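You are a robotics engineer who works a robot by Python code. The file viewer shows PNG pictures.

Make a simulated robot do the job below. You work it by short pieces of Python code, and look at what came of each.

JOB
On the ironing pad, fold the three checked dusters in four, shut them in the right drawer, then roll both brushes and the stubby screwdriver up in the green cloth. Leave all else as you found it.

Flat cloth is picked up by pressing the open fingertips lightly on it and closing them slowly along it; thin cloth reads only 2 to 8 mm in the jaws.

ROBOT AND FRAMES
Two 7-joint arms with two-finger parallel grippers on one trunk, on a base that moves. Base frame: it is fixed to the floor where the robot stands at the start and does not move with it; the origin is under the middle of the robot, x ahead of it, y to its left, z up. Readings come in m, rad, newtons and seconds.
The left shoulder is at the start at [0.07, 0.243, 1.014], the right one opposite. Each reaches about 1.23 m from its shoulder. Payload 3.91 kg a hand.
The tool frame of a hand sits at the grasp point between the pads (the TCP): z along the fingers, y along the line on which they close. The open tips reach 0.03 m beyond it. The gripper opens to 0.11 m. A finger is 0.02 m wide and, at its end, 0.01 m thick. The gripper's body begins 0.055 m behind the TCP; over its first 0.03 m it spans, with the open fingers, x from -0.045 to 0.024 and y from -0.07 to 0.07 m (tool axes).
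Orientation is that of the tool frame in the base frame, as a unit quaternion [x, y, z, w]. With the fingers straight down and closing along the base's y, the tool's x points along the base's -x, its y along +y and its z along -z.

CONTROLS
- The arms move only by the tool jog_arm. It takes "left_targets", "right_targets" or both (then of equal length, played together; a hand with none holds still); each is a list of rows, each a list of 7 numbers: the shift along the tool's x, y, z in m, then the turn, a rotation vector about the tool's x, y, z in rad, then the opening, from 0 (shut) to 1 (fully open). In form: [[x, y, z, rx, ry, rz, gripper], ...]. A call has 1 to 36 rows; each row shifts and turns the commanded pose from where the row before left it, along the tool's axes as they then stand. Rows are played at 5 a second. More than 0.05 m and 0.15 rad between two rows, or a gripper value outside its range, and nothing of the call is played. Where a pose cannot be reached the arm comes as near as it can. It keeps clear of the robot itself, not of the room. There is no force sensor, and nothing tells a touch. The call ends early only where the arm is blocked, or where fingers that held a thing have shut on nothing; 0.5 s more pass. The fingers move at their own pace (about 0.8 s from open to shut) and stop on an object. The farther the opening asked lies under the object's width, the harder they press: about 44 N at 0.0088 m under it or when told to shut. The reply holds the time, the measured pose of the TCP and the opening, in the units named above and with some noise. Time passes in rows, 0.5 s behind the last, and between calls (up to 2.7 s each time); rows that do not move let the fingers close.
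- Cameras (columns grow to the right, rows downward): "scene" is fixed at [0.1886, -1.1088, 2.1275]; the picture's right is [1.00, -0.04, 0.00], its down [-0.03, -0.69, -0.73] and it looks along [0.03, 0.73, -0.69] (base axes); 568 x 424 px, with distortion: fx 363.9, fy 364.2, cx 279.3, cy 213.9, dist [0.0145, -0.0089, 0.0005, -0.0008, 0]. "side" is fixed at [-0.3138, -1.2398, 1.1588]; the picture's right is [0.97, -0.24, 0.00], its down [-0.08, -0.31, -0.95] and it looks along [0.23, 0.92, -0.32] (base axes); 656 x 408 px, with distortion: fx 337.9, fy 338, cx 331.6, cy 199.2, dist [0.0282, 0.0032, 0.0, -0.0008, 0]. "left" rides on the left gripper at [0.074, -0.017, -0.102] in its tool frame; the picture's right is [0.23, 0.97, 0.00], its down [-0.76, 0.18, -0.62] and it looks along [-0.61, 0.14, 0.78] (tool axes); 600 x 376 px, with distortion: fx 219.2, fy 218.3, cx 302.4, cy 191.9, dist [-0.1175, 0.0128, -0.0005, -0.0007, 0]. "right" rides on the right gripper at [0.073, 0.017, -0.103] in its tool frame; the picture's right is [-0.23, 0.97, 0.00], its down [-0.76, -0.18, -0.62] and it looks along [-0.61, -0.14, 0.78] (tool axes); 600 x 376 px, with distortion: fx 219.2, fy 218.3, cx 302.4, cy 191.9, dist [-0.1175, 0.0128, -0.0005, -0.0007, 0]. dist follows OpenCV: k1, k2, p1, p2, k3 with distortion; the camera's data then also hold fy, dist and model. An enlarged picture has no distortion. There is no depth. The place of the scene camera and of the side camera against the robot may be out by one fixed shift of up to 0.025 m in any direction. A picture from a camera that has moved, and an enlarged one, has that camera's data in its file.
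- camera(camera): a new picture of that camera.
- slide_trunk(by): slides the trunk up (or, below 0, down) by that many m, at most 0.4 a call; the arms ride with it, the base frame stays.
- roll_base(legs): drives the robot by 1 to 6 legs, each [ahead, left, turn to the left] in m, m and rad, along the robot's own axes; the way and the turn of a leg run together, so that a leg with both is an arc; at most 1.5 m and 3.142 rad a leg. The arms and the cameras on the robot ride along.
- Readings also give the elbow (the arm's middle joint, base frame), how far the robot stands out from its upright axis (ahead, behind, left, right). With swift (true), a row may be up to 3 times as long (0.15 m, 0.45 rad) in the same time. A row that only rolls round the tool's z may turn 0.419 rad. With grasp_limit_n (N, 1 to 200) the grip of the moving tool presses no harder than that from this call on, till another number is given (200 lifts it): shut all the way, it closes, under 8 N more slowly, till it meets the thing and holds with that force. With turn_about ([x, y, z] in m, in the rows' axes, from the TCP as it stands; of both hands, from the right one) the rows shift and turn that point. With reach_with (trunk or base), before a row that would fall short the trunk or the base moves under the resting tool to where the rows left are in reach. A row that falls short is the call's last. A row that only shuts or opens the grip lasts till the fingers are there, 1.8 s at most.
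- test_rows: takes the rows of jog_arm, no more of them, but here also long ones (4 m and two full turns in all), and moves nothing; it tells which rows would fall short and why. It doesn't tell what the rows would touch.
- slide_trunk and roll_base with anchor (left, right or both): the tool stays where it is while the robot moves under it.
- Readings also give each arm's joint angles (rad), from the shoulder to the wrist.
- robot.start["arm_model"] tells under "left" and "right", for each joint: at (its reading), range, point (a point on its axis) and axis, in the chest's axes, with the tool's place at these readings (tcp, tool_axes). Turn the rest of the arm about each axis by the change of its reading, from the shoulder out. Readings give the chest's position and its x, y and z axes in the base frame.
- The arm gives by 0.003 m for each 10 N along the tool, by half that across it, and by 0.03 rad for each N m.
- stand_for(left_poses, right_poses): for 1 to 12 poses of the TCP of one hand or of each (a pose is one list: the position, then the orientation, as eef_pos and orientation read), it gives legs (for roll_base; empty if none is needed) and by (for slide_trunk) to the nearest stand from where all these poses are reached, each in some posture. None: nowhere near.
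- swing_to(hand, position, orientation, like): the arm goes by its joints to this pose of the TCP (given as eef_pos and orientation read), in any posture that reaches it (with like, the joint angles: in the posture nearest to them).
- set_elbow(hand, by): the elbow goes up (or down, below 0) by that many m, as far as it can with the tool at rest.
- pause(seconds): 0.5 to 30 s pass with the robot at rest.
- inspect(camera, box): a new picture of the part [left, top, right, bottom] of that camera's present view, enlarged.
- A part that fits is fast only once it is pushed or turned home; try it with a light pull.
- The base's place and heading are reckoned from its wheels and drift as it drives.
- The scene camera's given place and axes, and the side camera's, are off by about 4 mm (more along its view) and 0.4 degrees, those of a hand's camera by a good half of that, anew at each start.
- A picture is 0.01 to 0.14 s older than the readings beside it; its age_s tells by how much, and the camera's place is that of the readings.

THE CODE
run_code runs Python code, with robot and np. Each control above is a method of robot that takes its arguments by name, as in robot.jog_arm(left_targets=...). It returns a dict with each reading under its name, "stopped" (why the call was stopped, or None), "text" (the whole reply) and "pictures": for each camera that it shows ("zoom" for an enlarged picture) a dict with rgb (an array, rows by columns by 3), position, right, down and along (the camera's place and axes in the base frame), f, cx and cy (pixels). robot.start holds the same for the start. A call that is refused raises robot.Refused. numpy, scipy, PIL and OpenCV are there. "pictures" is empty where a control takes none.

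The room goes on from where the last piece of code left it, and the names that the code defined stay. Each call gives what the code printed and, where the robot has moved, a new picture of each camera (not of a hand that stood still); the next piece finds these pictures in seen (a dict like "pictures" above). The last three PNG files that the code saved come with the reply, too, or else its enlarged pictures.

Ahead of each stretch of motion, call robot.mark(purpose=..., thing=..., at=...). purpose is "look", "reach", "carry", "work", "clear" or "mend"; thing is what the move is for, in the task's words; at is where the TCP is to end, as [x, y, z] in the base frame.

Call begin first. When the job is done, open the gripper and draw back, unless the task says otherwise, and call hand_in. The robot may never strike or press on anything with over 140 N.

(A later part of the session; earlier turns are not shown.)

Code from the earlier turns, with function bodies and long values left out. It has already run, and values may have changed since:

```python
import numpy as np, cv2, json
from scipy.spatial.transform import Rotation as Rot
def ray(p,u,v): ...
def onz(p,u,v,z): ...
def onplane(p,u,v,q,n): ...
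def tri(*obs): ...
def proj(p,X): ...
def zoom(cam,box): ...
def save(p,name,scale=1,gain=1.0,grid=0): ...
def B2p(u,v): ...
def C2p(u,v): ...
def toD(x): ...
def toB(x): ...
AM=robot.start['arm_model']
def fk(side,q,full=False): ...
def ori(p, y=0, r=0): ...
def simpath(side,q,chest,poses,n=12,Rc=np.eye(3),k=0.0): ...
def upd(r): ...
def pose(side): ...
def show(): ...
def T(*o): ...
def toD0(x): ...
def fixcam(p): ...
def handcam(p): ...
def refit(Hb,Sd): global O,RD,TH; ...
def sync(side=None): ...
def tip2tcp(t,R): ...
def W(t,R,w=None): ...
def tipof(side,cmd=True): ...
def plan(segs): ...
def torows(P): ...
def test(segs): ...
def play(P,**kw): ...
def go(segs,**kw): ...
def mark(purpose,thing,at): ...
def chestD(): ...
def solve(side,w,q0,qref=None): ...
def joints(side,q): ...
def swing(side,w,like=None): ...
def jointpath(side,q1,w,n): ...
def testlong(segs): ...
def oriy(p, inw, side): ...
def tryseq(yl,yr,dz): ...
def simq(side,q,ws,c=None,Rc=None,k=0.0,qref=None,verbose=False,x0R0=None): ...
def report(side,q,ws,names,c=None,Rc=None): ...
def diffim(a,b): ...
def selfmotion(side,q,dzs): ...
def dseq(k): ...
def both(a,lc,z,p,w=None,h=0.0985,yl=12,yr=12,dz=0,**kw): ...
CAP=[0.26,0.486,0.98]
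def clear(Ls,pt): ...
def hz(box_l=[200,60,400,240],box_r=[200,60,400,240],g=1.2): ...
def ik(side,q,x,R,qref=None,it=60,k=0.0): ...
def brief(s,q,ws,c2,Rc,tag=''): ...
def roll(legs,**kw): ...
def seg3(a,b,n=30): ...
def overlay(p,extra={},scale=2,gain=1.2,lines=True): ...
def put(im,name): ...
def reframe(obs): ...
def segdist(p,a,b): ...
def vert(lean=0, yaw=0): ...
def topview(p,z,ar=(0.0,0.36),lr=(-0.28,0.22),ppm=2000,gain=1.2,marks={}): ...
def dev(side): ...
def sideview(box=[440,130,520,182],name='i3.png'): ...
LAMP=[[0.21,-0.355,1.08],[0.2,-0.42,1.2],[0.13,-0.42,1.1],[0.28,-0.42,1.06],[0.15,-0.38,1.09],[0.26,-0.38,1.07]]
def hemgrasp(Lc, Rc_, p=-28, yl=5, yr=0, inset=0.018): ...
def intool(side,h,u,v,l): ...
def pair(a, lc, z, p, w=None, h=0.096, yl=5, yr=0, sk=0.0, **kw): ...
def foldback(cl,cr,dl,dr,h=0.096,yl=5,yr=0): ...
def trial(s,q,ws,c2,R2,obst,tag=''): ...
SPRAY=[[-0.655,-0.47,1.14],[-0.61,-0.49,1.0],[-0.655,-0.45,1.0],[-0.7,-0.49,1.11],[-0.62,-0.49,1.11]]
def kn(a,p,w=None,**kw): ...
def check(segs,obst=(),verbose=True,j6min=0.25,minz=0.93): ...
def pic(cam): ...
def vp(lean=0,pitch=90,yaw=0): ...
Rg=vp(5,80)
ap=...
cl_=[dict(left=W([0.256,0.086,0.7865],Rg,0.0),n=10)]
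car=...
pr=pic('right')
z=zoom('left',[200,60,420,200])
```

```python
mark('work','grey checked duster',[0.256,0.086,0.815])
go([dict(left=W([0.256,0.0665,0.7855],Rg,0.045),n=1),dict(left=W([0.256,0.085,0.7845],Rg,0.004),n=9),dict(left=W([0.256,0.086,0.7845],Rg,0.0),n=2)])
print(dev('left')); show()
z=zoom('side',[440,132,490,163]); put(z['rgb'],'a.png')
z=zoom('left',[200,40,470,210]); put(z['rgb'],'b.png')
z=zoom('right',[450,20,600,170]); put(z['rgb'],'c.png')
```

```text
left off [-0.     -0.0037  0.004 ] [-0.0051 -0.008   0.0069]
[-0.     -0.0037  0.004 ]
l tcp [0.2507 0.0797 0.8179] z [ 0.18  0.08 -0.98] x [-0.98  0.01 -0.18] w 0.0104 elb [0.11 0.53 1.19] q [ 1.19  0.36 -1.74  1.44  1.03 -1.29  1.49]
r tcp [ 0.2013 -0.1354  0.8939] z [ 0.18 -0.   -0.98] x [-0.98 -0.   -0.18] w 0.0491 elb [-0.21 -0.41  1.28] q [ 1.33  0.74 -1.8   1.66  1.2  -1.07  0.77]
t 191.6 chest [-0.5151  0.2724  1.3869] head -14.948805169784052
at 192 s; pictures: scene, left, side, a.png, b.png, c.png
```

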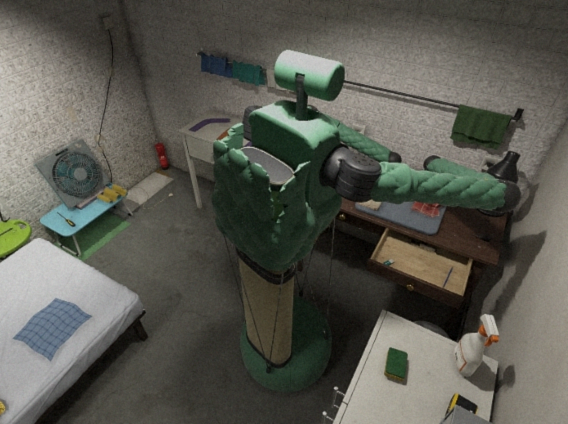

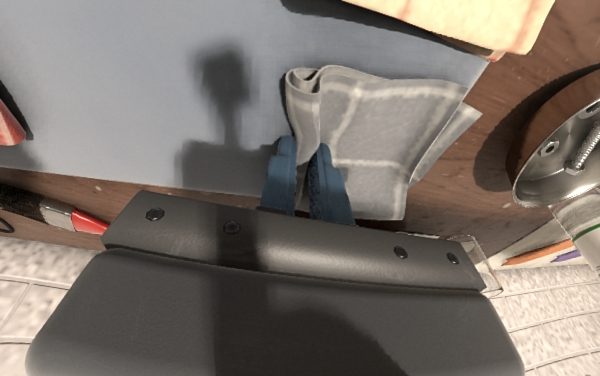

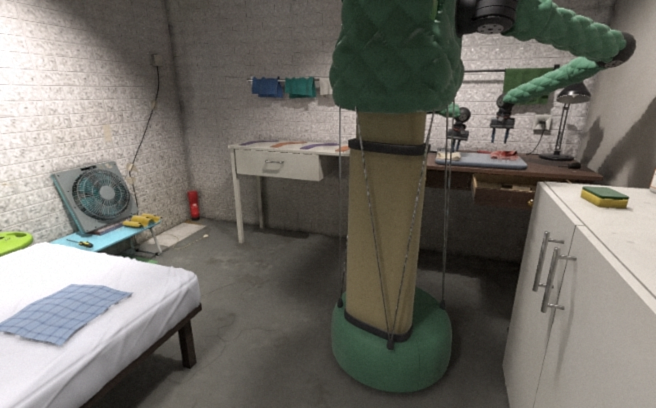

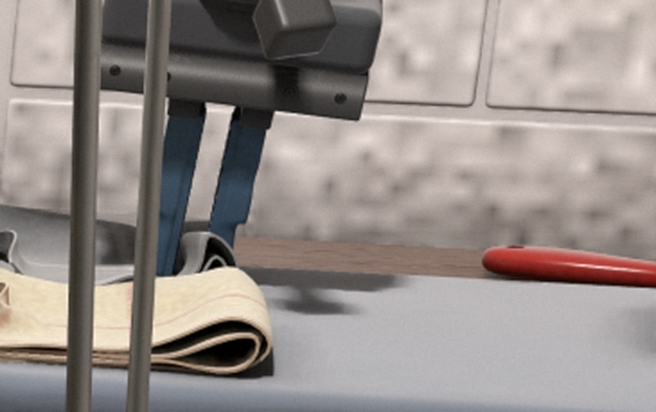

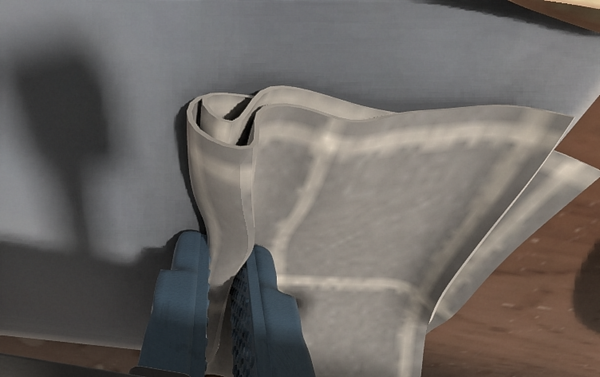

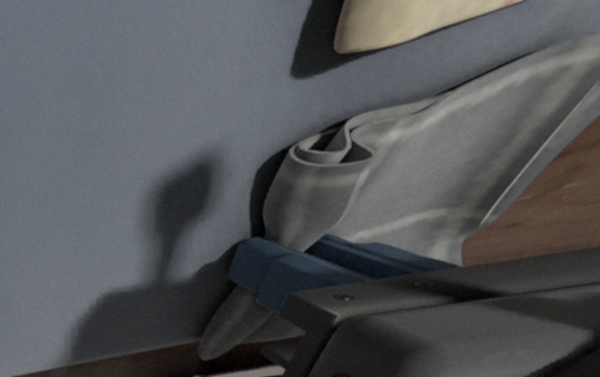

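```python
mark('carry','grey checked duster',[-0.08,-0.06,0.86])
s1=[dict(left=W([0.256,0.095,0.82],Rg,0),n=2),dict(left=W([0.25,0.115,0.885],Rg,0),n=2),dict(left=W([0.21,0.105,0.925],Rg,0),n=2),dict(left=W([0.03,0.02,0.925],Rg,0)),dict(left=W([-0.06,-0.045,0.89],Rg,0)),dict(left=W([-0.085,-0.075,0.83],Rg,0))]
if check(s1,[CAP],minz=0.9):
    go(s1)
show()
z=zoom('side',[440,140,540,202]); put(z['rgb'],'a.png')
z=zoom('scene',[360,190,460,290]); put(z['rgb'],'b.png')
```

```text
l rows 16 lim j6 0.38 min|j6| 1.31 err 0.000 elb minz 1.15 minl 0.357 end [ 1.12  0.05 -1.8   1.75  0.96 -1.58  2.05] [0.07 0.36 1.15] clear [0.166]
left off [ 0.0003 -0.0007 -0.0029] [ 0.0028 -0.0025  0.0006]
l tcp [-0.0899 -0.0783  0.8565] z [ 0.18  0.09 -0.98] x [-0.98  0.02 -0.18] w 0.0031 elb [0.07 0.36 1.14] q [ 1.12  0.04 -1.81  1.74  0.95 -1.58  2.06]
r tcp [ 0.2015 -0.1351  0.894 ] z [ 0.18 -0.   -0.98] x [-0.98 -0.   -0.18] w 0.0491 elb [-0.21 -0.41  1.28] q [ 1.33  0.74 -1.8   1.66  1.2  -1.07  0.78]
t 195.4 chest [-0.5154  0.271   1.3867] head -14.948805169784052
at 196 s; pictures: scene, left, side, a.png, b.png
```

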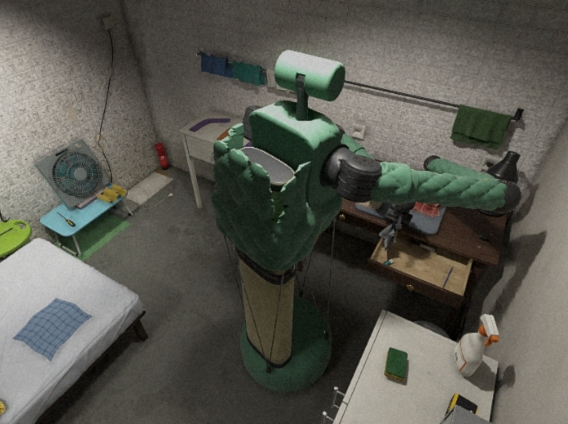

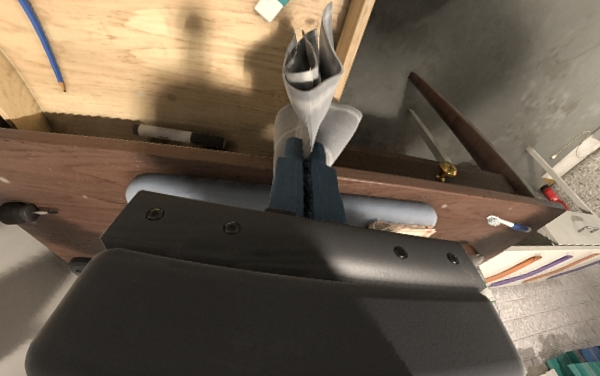

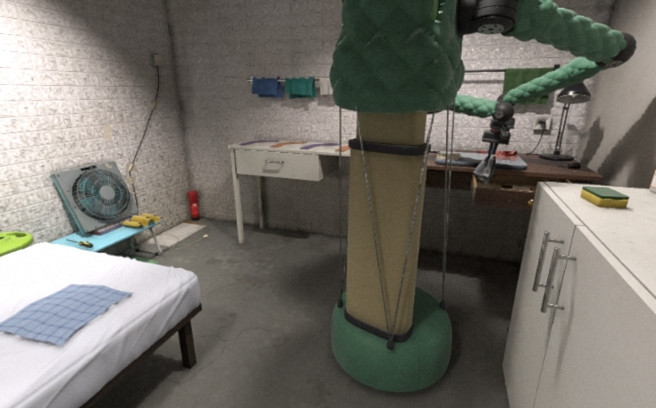

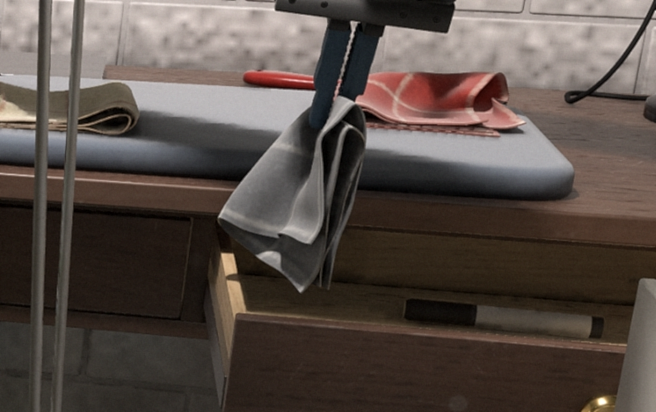

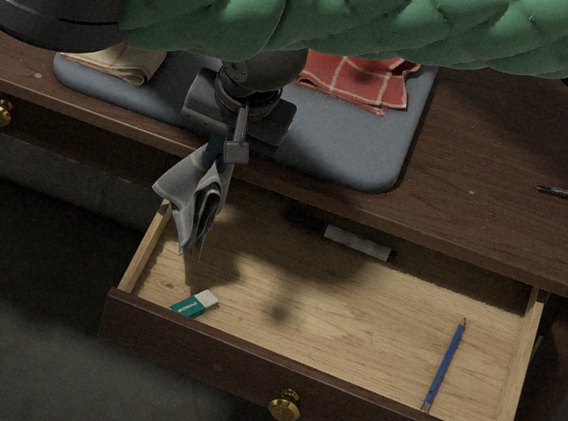

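```python
show()
zs=zoom('side',[465,145,510,190]); put(zs['rgb'],'a.png')
zc=zoom('scene',[370,210,415,265]); put(zc['rgb'],'b.png')
zl=zoom('left',[230,0,400,190]); put(zl['rgb'],'c.png')
print(zs['rgb'].shape,zc['rgb'].shape,zl['rgb'].shape)
```

```text
l tcp [-0.0899 -0.0783  0.8565] z [ 0.18  0.09 -0.98] x [-0.98  0.02 -0.18] w 0.0031 elb [0.07 0.36 1.14] q [ 1.12  0.04 -1.81  1.74  0.95 -1.58  2.06]
r tcp [ 0.2015 -0.1351  0.894 ] z [ 0.18 -0.   -0.98] x [-0.98 -0.   -0.18] w 0.0491 elb [-0.21 -0.41  1.28] q [ 1.33  0.74 -1.8   1.66  1.2  -1.07  0.78]
t 195.4 chest [-0.5154  0.271   1.3867] head -14.948805169784052
(412, 656, 3) (421, 568, 3) (377, 600, 3)
at 196 s; pictures: a.png, b.png, c.png
```

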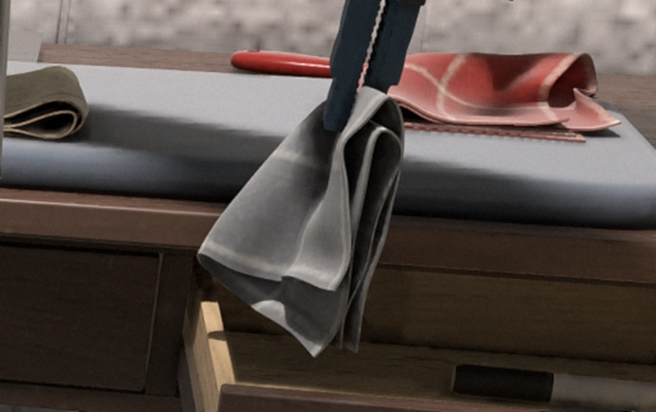

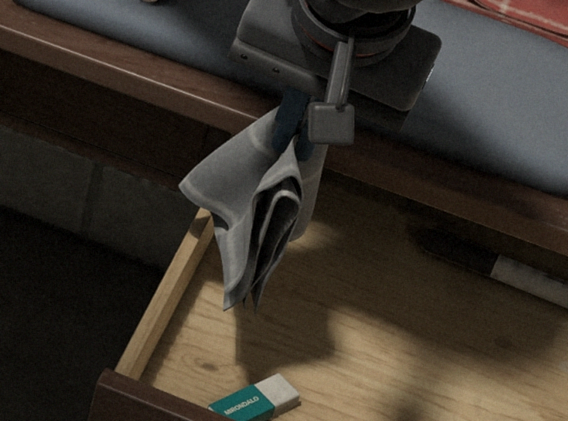

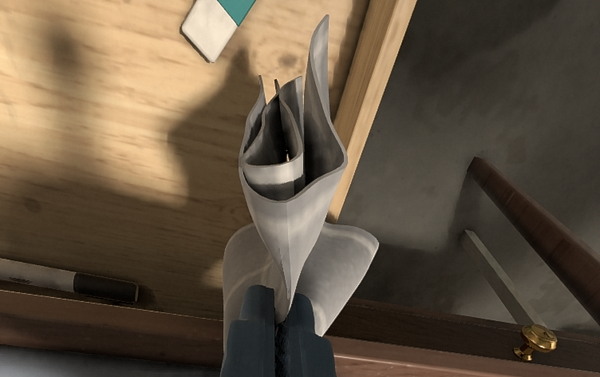

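```python
fs,fc,hl_=fixcam(zs),fixcam(zc),handcam(zl)
print('P1',tri((fs,198,255),(fc,179,187),(hl_,379,243)))
print('P2',tri((fs,334,290),(fc,224,310),(hl_,327,15)))
print('P3',tri((fs,315,357),(hl_,301,77)))
print('P3b',tri((fs,357,352),(fc,257,314),(hl_,260,76)))
print('P4',tri((fc,303,237),(hl_,228,238)))
print('spine front',tri((fs,385,92),(hl_,280,200)))
print('eraser tip',tri((fc,281,375),(hl_,212,62)), onz(hl_,212,62,0.66))
print('wall top',onz(hl_,327,220,0.715),onz(hl_,370,0,0.715))
print('marker',tri((fs,455,380),(hl_,138,292)))
```

```text
P1 (array([-0.0837, -0.0022,  0.7488]), [0.0054, 0.0028, 0.0078])
P2 (array([-0.1709, -0.0626,  0.7536]), [0.0085, 0.0066, 0.0087])
P3 (array([-0.1415, -0.0626,  0.7148]), [0.0069, 0.0069])
P3b (array([-0.1392, -0.0808,  0.7191]), [0.0053, 0.0032, 0.0083])
P4 (array([-0.0569, -0.0882,  0.7195]), [0.0046, 0.0046])
spine front (array([-0.14  , -0.0791,  0.8536]), [0.0094, 0.0094])
eraser tip (array([-0.1309, -0.1086,  0.6635]), [0.005, 0.005]) [-0.1295 -0.1137  0.66  ]
wall top [-0.0782 -0.0338  0.715 ] [-0.1746 -0.0478  0.715 ]
marker (array([ 0.0418, -0.157 ,  0.6619]), [0.0037, 0.0037])
at 196 s; pictures: none, as the robot has not moved
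```

```python
print(onplane(fc,325,150,np.array([0,-0.085,0]),np.array([0,1,0])), onplane(fc,303,237,np.array([0,-0.088,0]),np.array([0,1,0])))
R1=vp(8,72); R2_=vp(12,75)
s2=[dict(left=W([-0.078,-0.113,0.803],vp(7,75),0),n=2),dict(left=W([-0.072,-0.115,0.765],R1,0),n=2)]
s3=[dict(left=W([-0.070,-0.135,0.745],R1,0),n=2),dict(left=W([-0.066,-0.175,0.705],R1,0),n=3),dict(left=W([-0.062,-0.212,0.665],R2_,0),n=3)]
ok=check(s2+s3,[CAP,[0,-0.2,0.757],[0,-0.24,0.757],[0.022,-0.22,0.7835]],minz=0.9)
mark('carry','grey checked duster',[-0.066,-0.214,0.694])
go(s2); show()
zs=zoom('side',[465,150,530,200]); put(zs['rgb'],'a.png')
zc=zoom('scene',[365,215,440,285]); put(zc['rgb'],'b.png')
```

```text
[-0.1173 -0.085   0.859 ] [-0.1108 -0.088   0.7729]
l rows 12 lim j2 0.09 min|j6| 1.44 err 0.000 elb minz 1.09 minl 0.194 end [ 0.96 -0.31 -1.93  1.03  0.9  -1.44  1.82] [-0.05  0.19  1.09] clear [0.223, 0.039, 0.032, 0.044]
l tcp [-0.0809 -0.1194  0.7909] z [ 0.31  0.14 -0.94] x [-0.95  0.04 -0.31] w 0.003 elb [0.04 0.3  1.13] q [ 1.09 -0.08 -1.91  1.55  0.85 -1.57  2.05]
r tcp [ 0.2015 -0.1355  0.8938] z [ 0.18 -0.   -0.98] x [-0.98 -0.   -0.18] w 0.0491 elb [-0.21 -0.4   1.28] q [ 1.33  0.74 -1.8   1.66  1.2  -1.07  0.78]
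t 198.3 chest [-0.5156  0.2703  1.3872] head -14.948805169784052
at 199 s; pictures: scene, left, side, a.png, b.png
```

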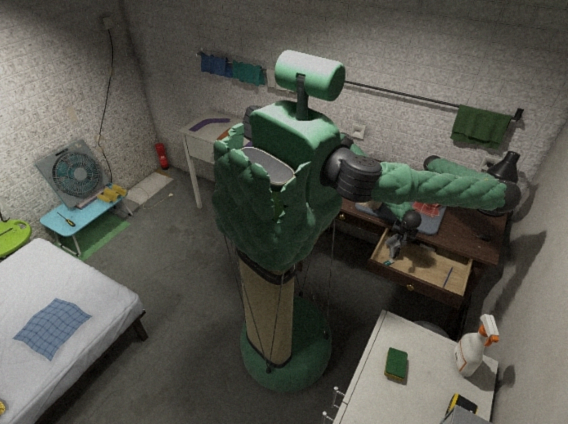

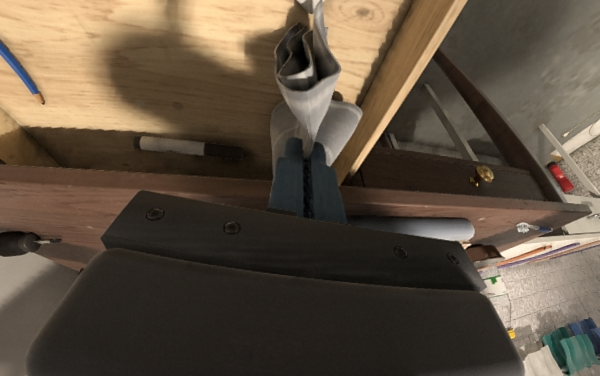

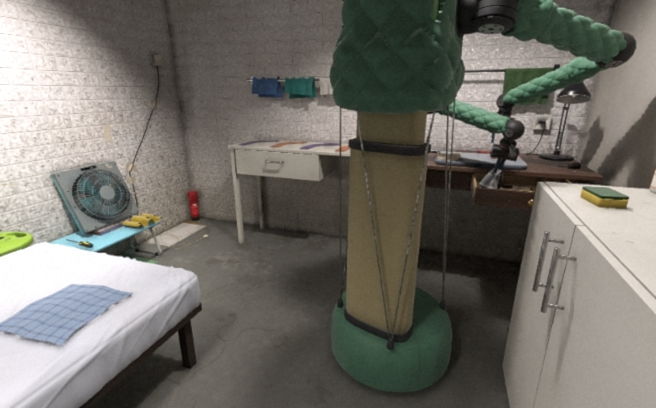

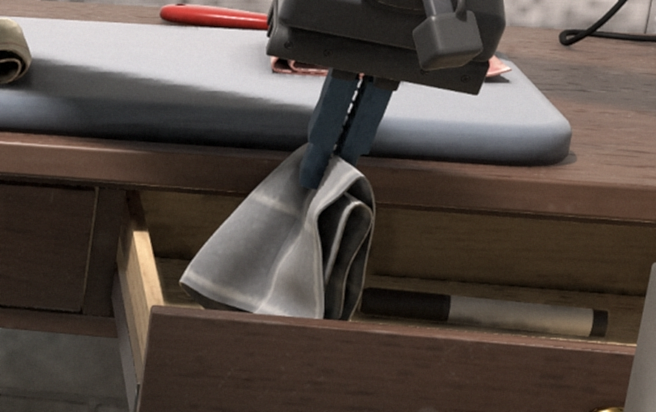

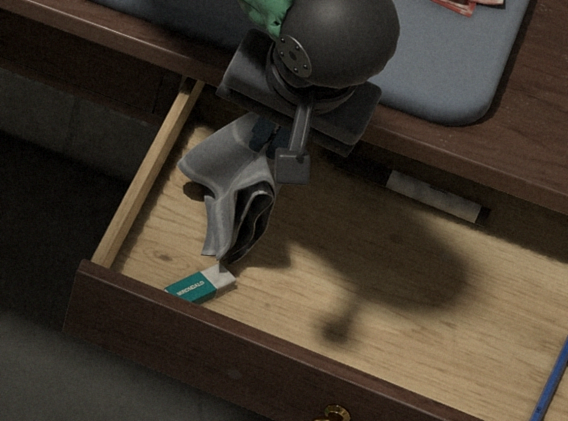

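```python
s3=[dict(left=W([-0.066,-0.138,0.748],R1,0),n=2),dict(left=W([-0.062,-0.178,0.708],R1,0),n=3),dict(left=W([-0.060,-0.208,0.670],R2_,0),n=3)]
if check(s3,[[0,-0.2,0.757],[0,-0.24,0.757],[0.022,-0.22,0.7835]],minz=0.9): go(s3)
show(); print(dev('left'))
zs=zoom('side',[465,150,530,200]); put(zs['rgb'],'a.png')
zc=zoom('scene',[365,215,440,285]); put(zc['rgb'],'b.png')
```

```text
l rows 8 lim j2 0.10 min|j6| 1.44 err 0.000 elb minz 1.09 minl 0.198 end [ 0.97 -0.3  -1.92  1.05  0.9  -1.44  1.83] [-0.05  0.2   1.09] clear [0.04, 0.034, 0.042]
l tcp [-0.0669 -0.215   0.6975] z [ 0.26  0.21 -0.94] x [-0.97  0.05 -0.26] w 0.0031 elb [-0.05  0.2   1.09] q [ 0.96 -0.3  -1.92  1.04  0.89 -1.45  1.83]
r tcp [ 0.201  -0.1354  0.8943] z [ 0.18 -0.   -0.98] x [-0.98 -0.   -0.18] w 0.0491 elb [-0.21 -0.41  1.28] q [ 1.33  0.74 -1.8   1.66  1.2  -1.07  0.78]
t 200.6 chest [-0.5171  0.2691  1.3865] head -14.948805169784052
[ 0.0009 -0.001  -0.0008]
at 201 s; pictures: scene, left, side, a.png, b.png
```

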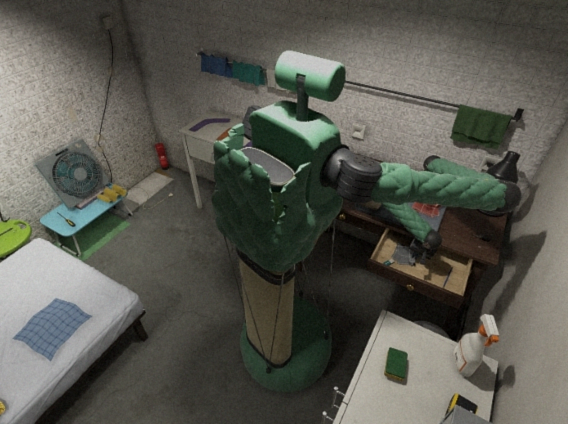

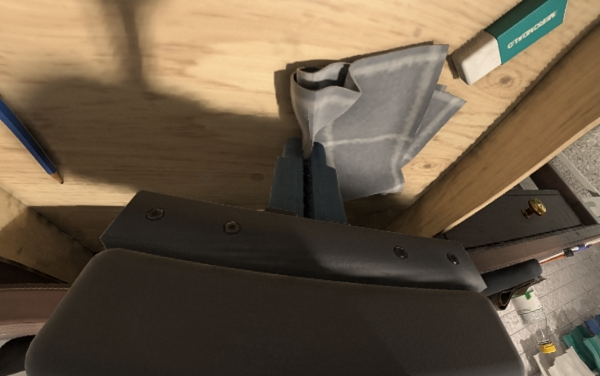

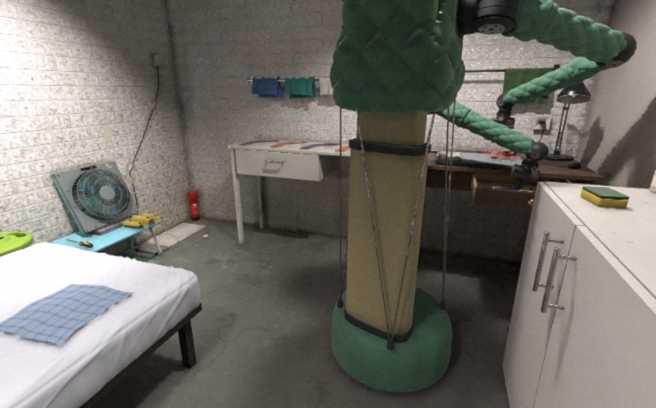

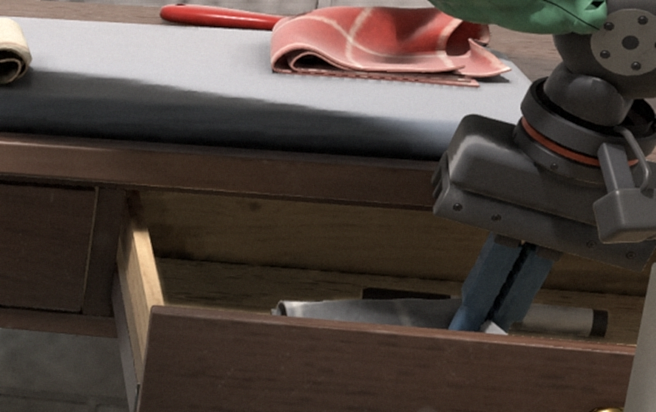

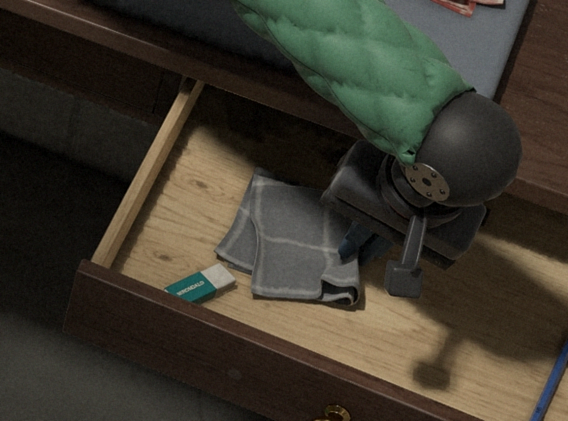

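```python
show()
zl=zoom('left',[270,20,490,220]); put(zl['rgb'],'a.png')
zc=zoom('scene',[388,238,422,272]); put(zc['rgb'],'b.png')
pl=pic('left'); put(topview(pl,0.655,ar=(-0.22,0.06),lr=(-0.34,-0.02),ppm=2500),'c.png')
```

```text
l tcp [-0.0669 -0.215   0.6975] z [ 0.26  0.21 -0.94] x [-0.97  0.05 -0.26] w 0.0031 elb [-0.05  0.2   1.09] q [ 0.96 -0.3  -1.92  1.04  0.89 -1.45  1.83]
r tcp [ 0.201  -0.1354  0.8943] z [ 0.18 -0.   -0.98] x [-0.98 -0.   -0.18] w 0.0491 elb [-0.21 -0.41  1.28] q [ 1.33  0.74 -1.8   1.66  1.2  -1.07  0.78]
t 200.6 chest [-0.5171  0.2691  1.3865] head -14.948805169784052
at 201 s; pictures: a.png, b.png, c.png
```

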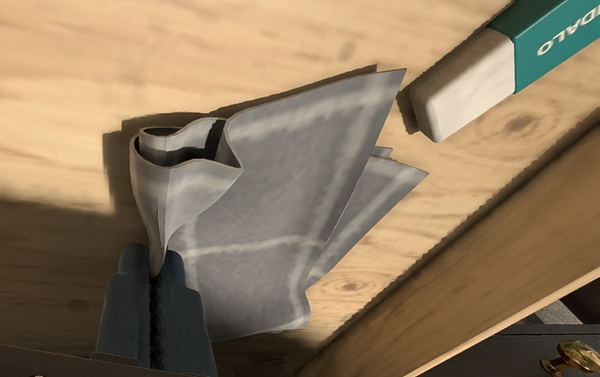

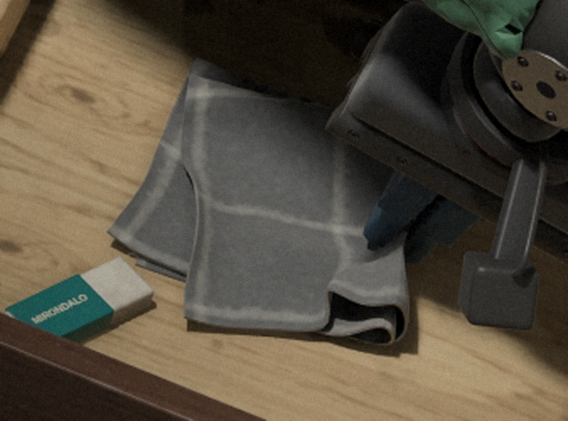

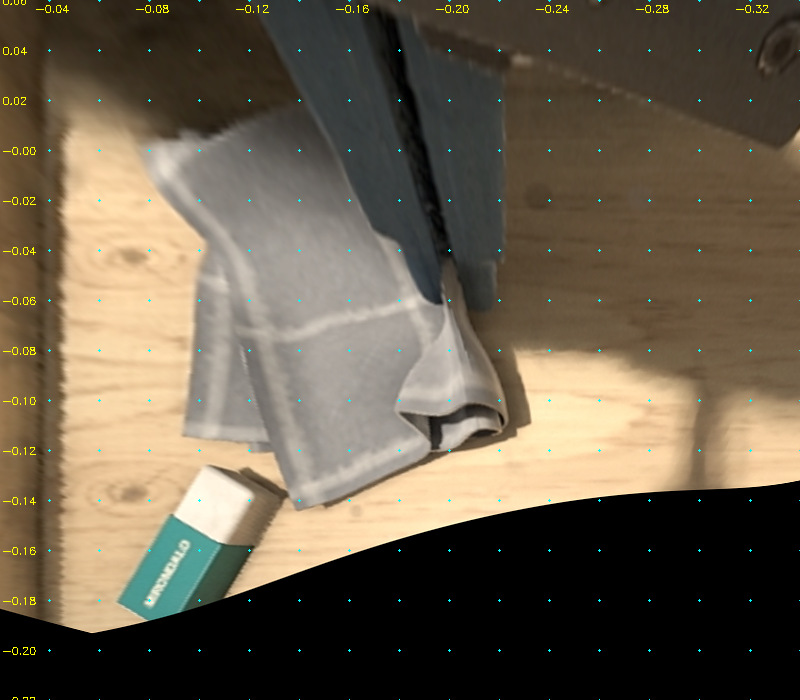

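```python
s4=[dict(left=W([-0.060,-0.208,0.664],R2_,0.0),n=1),dict(left=W([-0.060,-0.216,0.664],R2_,0.022),n=2),dict(left=W([-0.063,-0.224,0.682],R2_,0.036),n=2),dict(left=W([-0.085,-0.20,0.735],vp(8,80),0.036),n=2)]
mark('clear','grey checked duster',[-0.09,-0.204,0.764])
if check(s4,[[0,-0.2,0.757],[0,-0.24,0.757],[0.022,-0.22,0.7835]],minz=0.9): go(s4)
show()
zc=zoom('scene',[385,235,425,275]); put(zc['rgb'],'b.png')
pl=pic('left'); put(topview(pl,0.657,ar=(-0.22,0.06),lr=(-0.34,-0.02),ppm=2500),'c.png')
```

```text
l rows 7 lim j2 0.08 min|j6| 1.43 err 0.000 elb minz 1.09 minl 0.188 end [ 1.01 -0.21 -1.83  1.27  0.95 -1.49  1.89] [-0.01  0.23  1.1 ] clear [0.036, 0.029, 0.042]
left off [ 0.001   0.0003 -0.003 ] [ 0.0006 -0.0068  0.002 ]
l tcp [-0.0892 -0.2038  0.7613] z [ 0.18  0.14 -0.97] x [-0.98  0.02 -0.18] w 0.0356 elb [-0.01  0.24  1.1 ] q [ 1.02 -0.22 -1.85  1.27  0.94 -1.48  1.91]
r tcp [ 0.2012 -0.1357  0.8939] z [ 0.18 -0.   -0.98] x [-0.98 -0.   -0.18] w 0.0491 elb [-0.21 -0.4   1.28] q [ 1.33  0.74 -1.8   1.66  1.2  -1.07  0.78]
t 202.5 chest [-0.5159  0.2703  1.3874] head -14.948805169784052
at 202 s; pictures: scene, left, side, b.png, c.png
```

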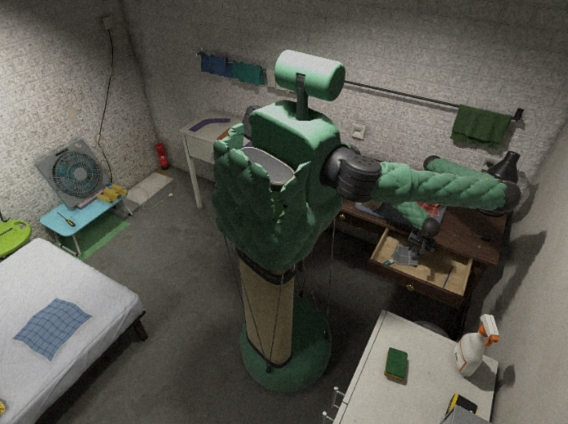

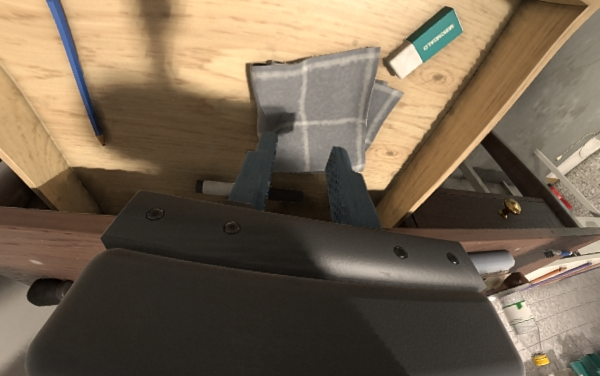

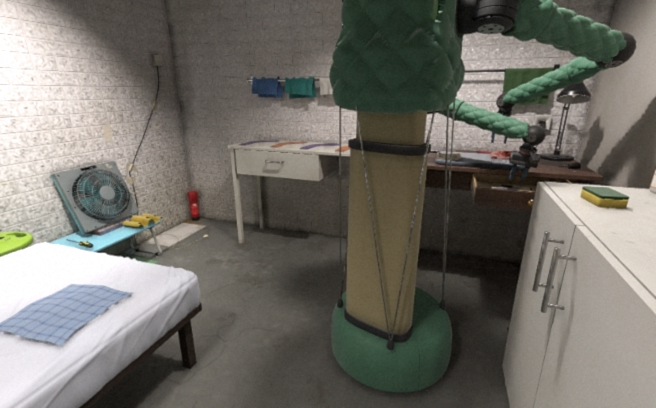

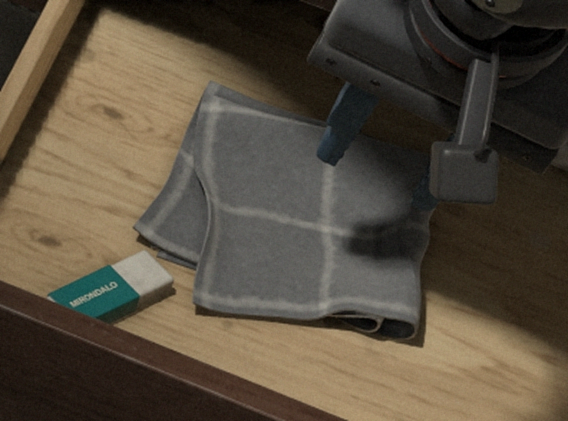

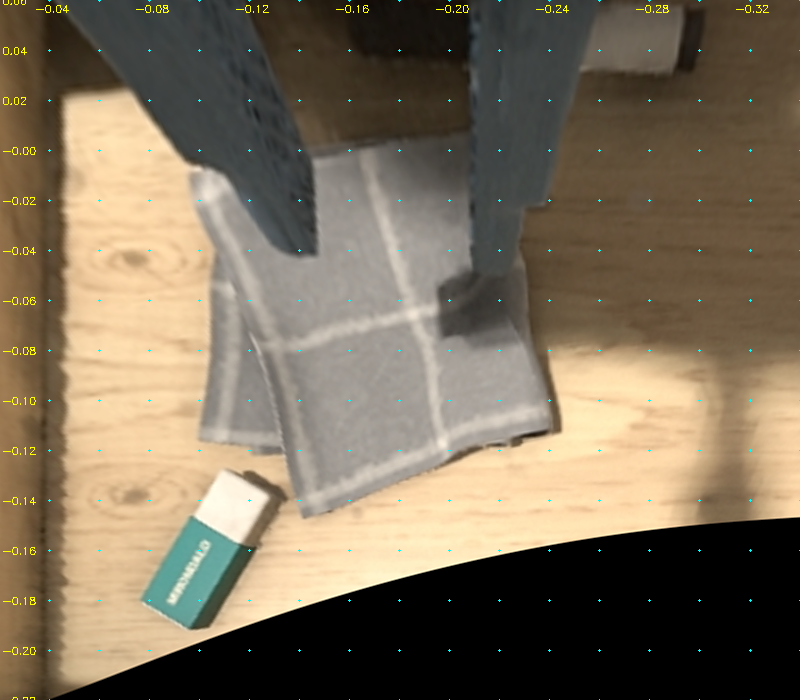

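```python
Rm=vp(2,86,8); Rm2=vp(2,86,-9)
m1=[dict(left=W([-0.103,-0.160,0.69],Rm,0.008),n=2),dict(left=W([-0.105,-0.156,0.668],Rm,0.0),n=2),dict(left=W([-0.105,-0.156,0.660],Rm,0.0),n=2)]
m2=[dict(left=W([-0.092,-0.148,0.660],vp(2,86,1),0.0),n=3),dict(left=W([-0.079,-0.126,0.660],Rm2,0.0),n=4)]
mark('mend','grey checked duster',[-0.107,-0.157,0.69])
if check(m1+m2,[[0,-0.2,0.757],[0,-0.16,0.757],[0,-0.12,0.757],[0,-0.09,0.757]],minz=0.9) or True: go(m1)
show(); print(dev('left'))
zc=zoom('scene',[385,235,425,275]); put(zc['rgb'],'b.png')
zl=zoom('left',[220,60,440,200]); put(zl['rgb'],'a.png')
```

```text
l rows 13 lim j2 0.22 min|j6| 1.27 err 0.000 elb minz 1.05 minl 0.248 end [ 0.96 -0.05 -1.88  1.37  0.93 -1.27  1.74] [0.01 0.32 1.07] clear [0.034, 0.024, 0.02, 0.024]
NOT OK
l tcp [-0.1056 -0.1575  0.69  ] z [ 0.07  0.04 -1.  ] x [-0.99 -0.14 -0.07] w 0.0 elb [-0.02  0.3   1.05] q [ 0.91 -0.1  -1.83  1.31  0.89 -1.33  2.02]
r tcp [ 0.2015 -0.1346  0.8944] z [ 0.18 -0.   -0.98] x [-0.98 -0.   -0.18] w 0.0491 elb [-0.21 -0.41  1.28] q [ 1.33  0.74 -1.8   1.66  1.2  -1.07  0.78]
t 203.9 chest [-0.5163  0.2712  1.3866] head -14.948805169784052
[ 0.0013 -0.0002  0.0001]
at 204 s; pictures: scene, left, side, b.png, a.png
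```

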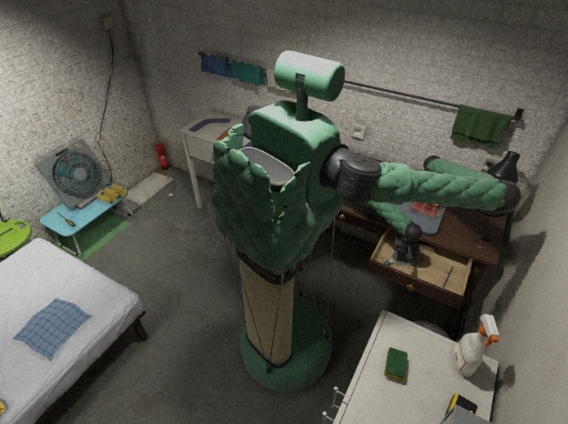

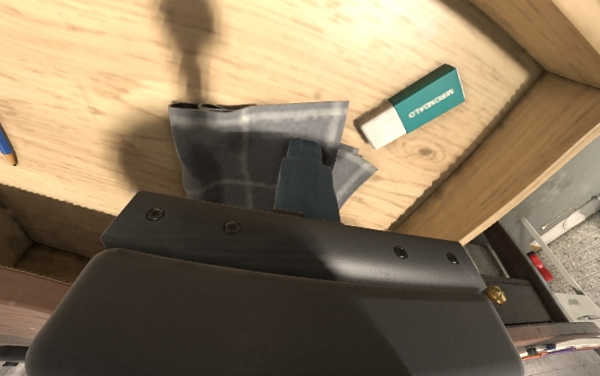

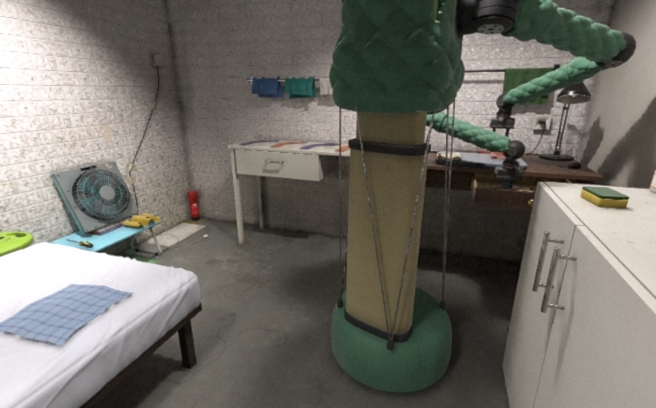

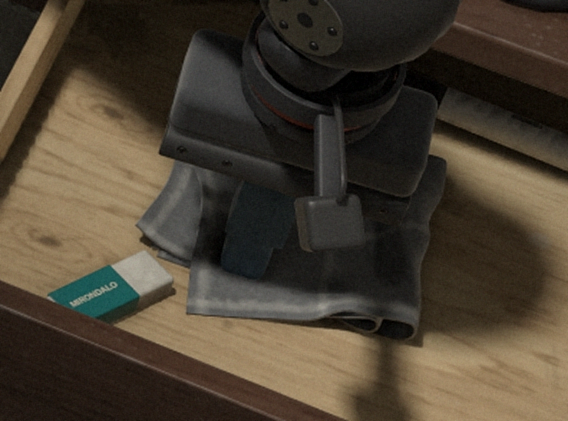

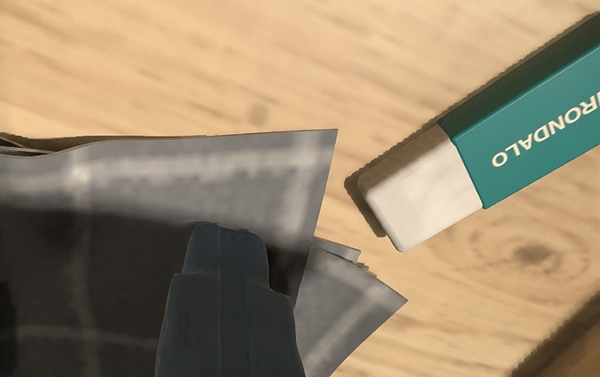

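```python
hz2=handcam(zl)
k1=onz(hz2,535,252,0.655); k2=onz(hz2,259,113,0.655); print(k1,k2)
uv=proj(pl,np.array([-0.138,-0.074,0.657])); print(uv)
print(tri((hz2,535,252),(pl,*uv)))
print('corner',onz(hz2,337,129,0.656),onz(hz2,408,300,0.657),onz(hz2,361,251,0.656))
fcz=fixcam(zc); print(tri((hz2,535,252),(fcz,48,240)), tri((hz2,337,129),(fcz,187,314)))
```

```text
[-0.1392 -0.072   0.655 ] [-0.1457 -0.1622  0.655 ]
[[437.1395  77.7028]]
Traceback (most recent call last):
  File "code109", line 4, in <module>
    print(tri((hz2,535,252),(pl,*uv)))
          ~~~^^^^^^^^^^^^^^^^^^^^^^^^
  File "code4", line 17, in tri
    for p,u,v in obs:
        ^^^^^
ValueError: not enough values to unpack (expected 3, got 2)
at 204 s; pictures: none, as the robot has not moved
```

```python
uv=uv[0]
print(tri((hz2,535,252),(pl,*uv)))
print('corner',onz(hz2,337,129,0.656),onz(hz2,408,300,0.657),onz(hz2,361,251,0.656))
fcz=fixcam(zc); print(tri((hz2,535,252),(fcz,48,240)), tri((hz2,337,129),(fcz,187,314)))
```

```text
(array([-0.1345, -0.06  ,  0.6409]), [0.0004, 0.0004])
corner [-0.1494 -0.1434  0.656 ] [-0.1126 -0.0978  0.657 ] [-0.122  -0.1199  0.656 ]
(array([-0.1327, -0.0579,  0.6423]), [0.0028, 0.0028]) (array([-0.1437, -0.1343,  0.6419]), [0.0044, 0.0044])
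at 204 s; pictures: none, as the robot has not moved
```

```python
print('corner',onz(hz2,337,129,0.643),onz(hz2,408,300,0.646),onz(hz2,361,251,0.643),'eraser',onz(hz2,358,192,0.654),onz(hz2,400,252,0.654))
go([dict(left=W([-0.107,-0.154,0.651],Rm,0.0),n=1),dict(left=W([-0.107,-0.154,0.6475],Rm,0.0),n=1)])
show(); print(dev('left'))
zc=zoom('scene',[385,235,425,275]); put(zc['rgb'],'b.png')
zl=zoom('left',[220,60,440,200]); put(zl['rgb'],'a.png')
```

```text
corner [-0.1461 -0.1389  0.643 ] [-0.1067 -0.0901  0.646 ] [-0.116  -0.1131  0.643 ] eraser [-0.1365 -0.1292  0.654 ] [-0.1248 -0.1081  0.654 ]
left off [ 0.0031 -0.0022  0.0118] [-0.0073 -0.0049  0.0063]
time: 205.0
left_eef_pos: [0.8499, 0.0575, 0.6892]
left_orientation: [-0.531, 0.847, 0.031, 0.024]
left_grip_width: 0.0
left_joint angles: [0.911, -0.106, -1.836, 1.307, 0.89, -1.321, 2.023]
left_elbow: [0.521, 0.385, 1.053]
right_eef_pos: [1.0037, 0.3243, 0.8935]
right_orientation: [-0.468, 0.88, 0.041, 0.078]
right_grip_width: 0.0491
right_joint angles: [1.326, 0.74, -1.799, 1.646, 1.206, -1.066, 0.768]
right_elbow: [0.994, -0.17, 1.277]
left joints allow a turn about the tool's z of: [5.061, -1.396]
trunk travel left (down, up): [-0.832, 0.108]
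robot x, y, heading: [0.2515, -0.0447, 0.714]
stands out: [0.85, 0.27, 0.31, 0.68]
chest position: [0.2622, -0.042, 1.3873]
chest axes: [[0.7546, 0.6562, -0.0077], [-0.6562, 0.7546, 0.0023], [0.0074, 0.0033, 1.0]]
Traceback (most recent call last):
  File "code111", line 2, in <module>
    go([dict(left=W([-0.107,-0.154,0.651],Rm,0.0),n=1),dict(left=W([-0.107,-0.154,0.6475],Rm,0.0),n=1)])
    ~~^^^^^^^^^^^^^^^^^^^^^^^^^^^^^^^^^^^^^^^^^^^^^^^^^^^^^^^^^^^^^^^^^^^^^^^^^^^^^^^^^^^^^^^^^^^^^^^^^^
  File "code15", line 54, in go
    def go(segs,**kw): return play(plan(segs),**kw)
                              ~~~~^^^^^^^^^^^^^^^^^
  File "code15", line 52, in play
    print(r['text']); raise RuntimeError('move fell short')
                      ^^^^^^^^^^^^^^^^^^^^^^^^^^^^^^^^^^^^^
RuntimeError: move fell short
at 205 s; pictures: scene, side
```

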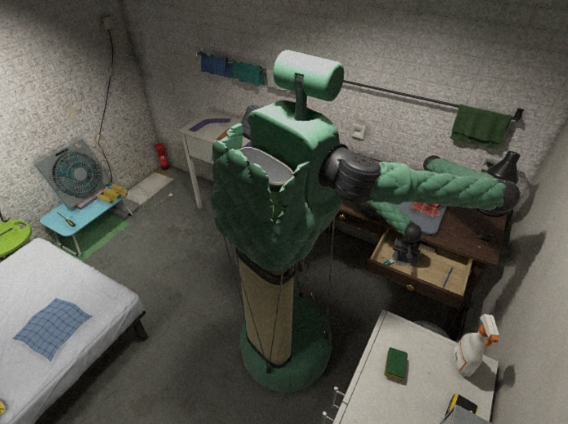

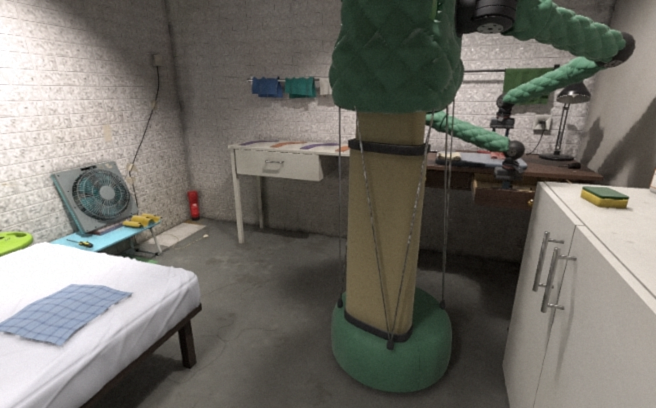

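```python
go([dict(left=W([-0.1045,-0.156,0.659],Rm,0.0),n=1),dict(left=W([-0.092,-0.148,0.659],vp(2,86,1),0.0),n=4)])
show(); print(dev('left'))
zc=zoom('scene',[385,235,425,275]); put(zc['rgb'],'b.png')
zl=zoom('left',[220,60,440,200]); put(zl['rgb'],'a.png')
```

```text
l tcp [-0.094  -0.1505  0.6898] z [ 0.07  0.03 -1.  ] x [-1.   -0.02 -0.07] w 0.0 elb [-0.01  0.31  1.06] q [ 0.93 -0.09 -1.85  1.32  0.91 -1.31  1.9 ]
r tcp [ 0.2014 -0.1354  0.8941] z [ 0.18 -0.   -0.98] x [-0.98 -0.   -0.18] w 0.0491 elb [-0.21 -0.4   1.28] q [ 1.33  0.74 -1.8   1.65  1.2  -1.07  0.77]
t 206.3 chest [-0.5168  0.2708  1.3869] head -14.948805169784052
[ 0.     -0.0015  0.0009]
at 206 s; pictures: scene, left, side, b.png, a.png
```

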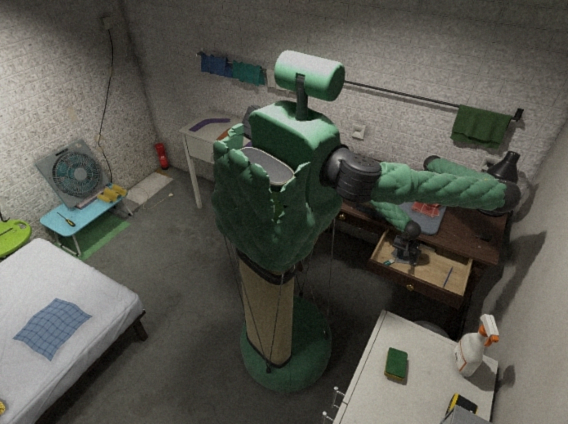

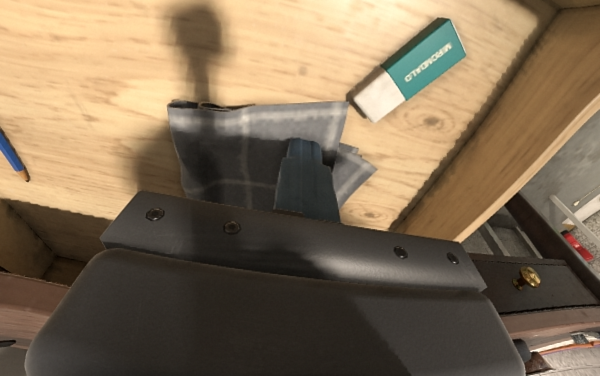

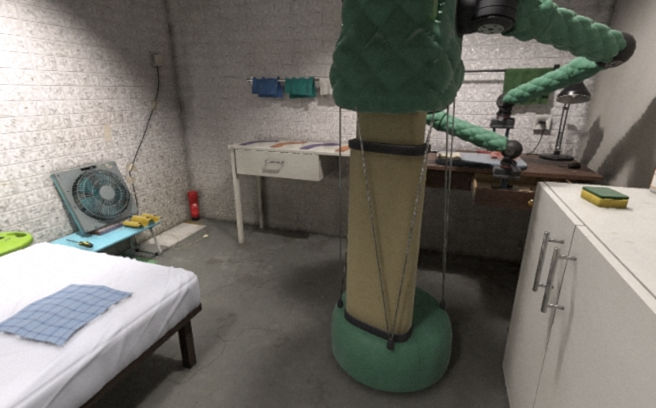

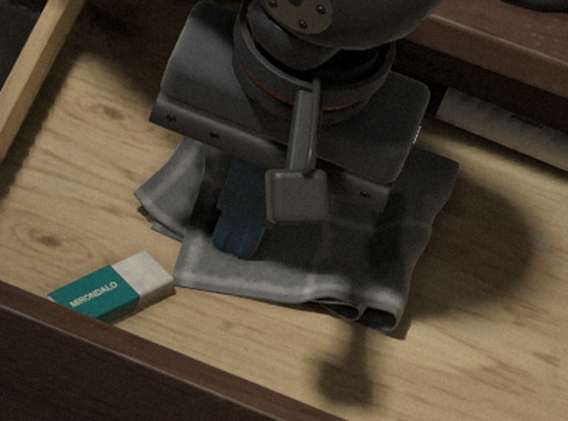

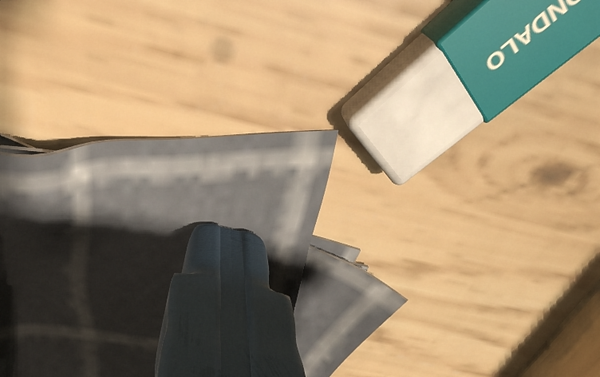

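```python
show()
pl=pic('left'); put(topview(handcam(zoom('left',[150,40,450,228])),0.657,ar=(-0.20,0.0),lr=(-0.28,-0.04),ppm=4000),'c.png')
zc=zoom('scene',[388,243,412,267]); put(np.clip(zc['rgb']*1.8,0,255).astype(np.uint8),'b.png')
```

```text
l tcp [-0.094  -0.1505  0.6898] z [ 0.07  0.03 -1.  ] x [-1.   -0.02 -0.07] w 0.0 elb [-0.01  0.31  1.06] q [ 0.93 -0.09 -1.85  1.32  0.91 -1.31  1.9 ]
r tcp [ 0.2014 -0.1354  0.8941] z [ 0.18 -0.   -0.98] x [-0.98 -0.   -0.18] w 0.0491 elb [-0.21 -0.4   1.28] q [ 1.33  0.74 -1.8   1.65  1.2  -1.07  0.77]
t 206.3 chest [-0.5168  0.2708  1.3869] head -14.948805169784052
at 206 s; pictures: c.png, b.png
```

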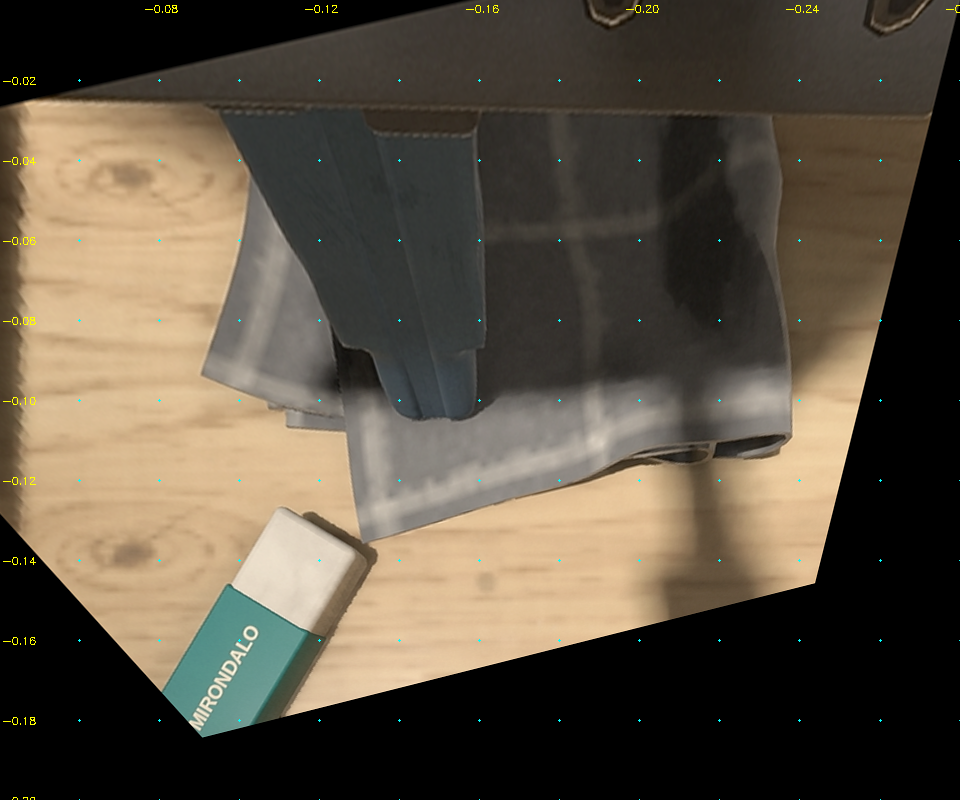

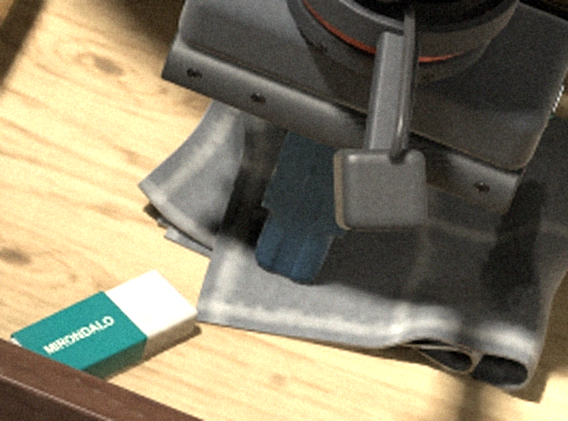

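```python
Ra=vp(0,91,14); Rb=vp(0,91,8); Rc_=vp(0,91,0)
m3=[dict(left=W([-0.084,-0.157,0.659],vp(2,86,1),0.0),n=2),dict(left=W([-0.092,-0.158,0.672],vp(1,88,5),0.0),n=1),dict(left=W([-0.124,-0.162,0.670],Ra,0.0),n=2),dict(left=W([-0.125,-0.162,0.659],Ra,0.0),n=1),dict(left=W([-0.125,-0.162,0.6553],Ra,0.0),n=1)]
m4=[dict(left=W([-0.113,-0.150,0.6553],Rb,0.0),n=3),dict(left=W([-0.107,-0.131,0.6553],Rc_,0.0),n=3)]
mark('mend','grey checked duster',[-0.107,-0.131,0.685])
if check(m3+m4,[[0,-0.2,0.757],[0,-0.16,0.757],[0,-0.12,0.757]],minz=0.9): go(m3)
show(); print(dev('left'))
put(topview(handcam(zoom('left',[150,40,450,228])),0.657,ar=(-0.20,0.0),lr=(-0.28,-0.04),ppm=4000),'c.png')
zc=zoom('scene',[388,238,422,270]); put(np.clip(zc['rgb']*1.6,0,255).astype(np.uint8),'b.png')
```

```text
l rows 13 lim j2 0.30 min|j6| 1.26 err 0.000 elb minz 1.04 minl 0.295 end [ 0.91 -0.04 -1.83  1.37  0.95 -1.26  1.85] [-0.    0.33  1.05] clear [0.024, 0.024, 0.026]
l tcp [-0.1233 -0.1624  0.6872] z [-0.01 -0.01 -1.  ] x [-0.97 -0.25  0.02] w 0.0 elb [-0.03  0.31  1.04] q [ 0.87 -0.09 -1.78  1.32  0.91 -1.3   2.09]
r tcp [ 0.2013 -0.1348  0.8944] z [ 0.18 -0.   -0.98] x [-0.98 -0.   -0.18] w 0.0491 elb [-0.21 -0.41  1.28] q [ 1.33  0.74 -1.8   1.65  1.2  -1.07  0.77]
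t 207.9 chest [-0.5169  0.2715  1.3866] head -14.948805169784052
[ 0.0012 -0.0006  0.0019]
at 208 s; pictures: scene, left, side, c.png, b.png
```

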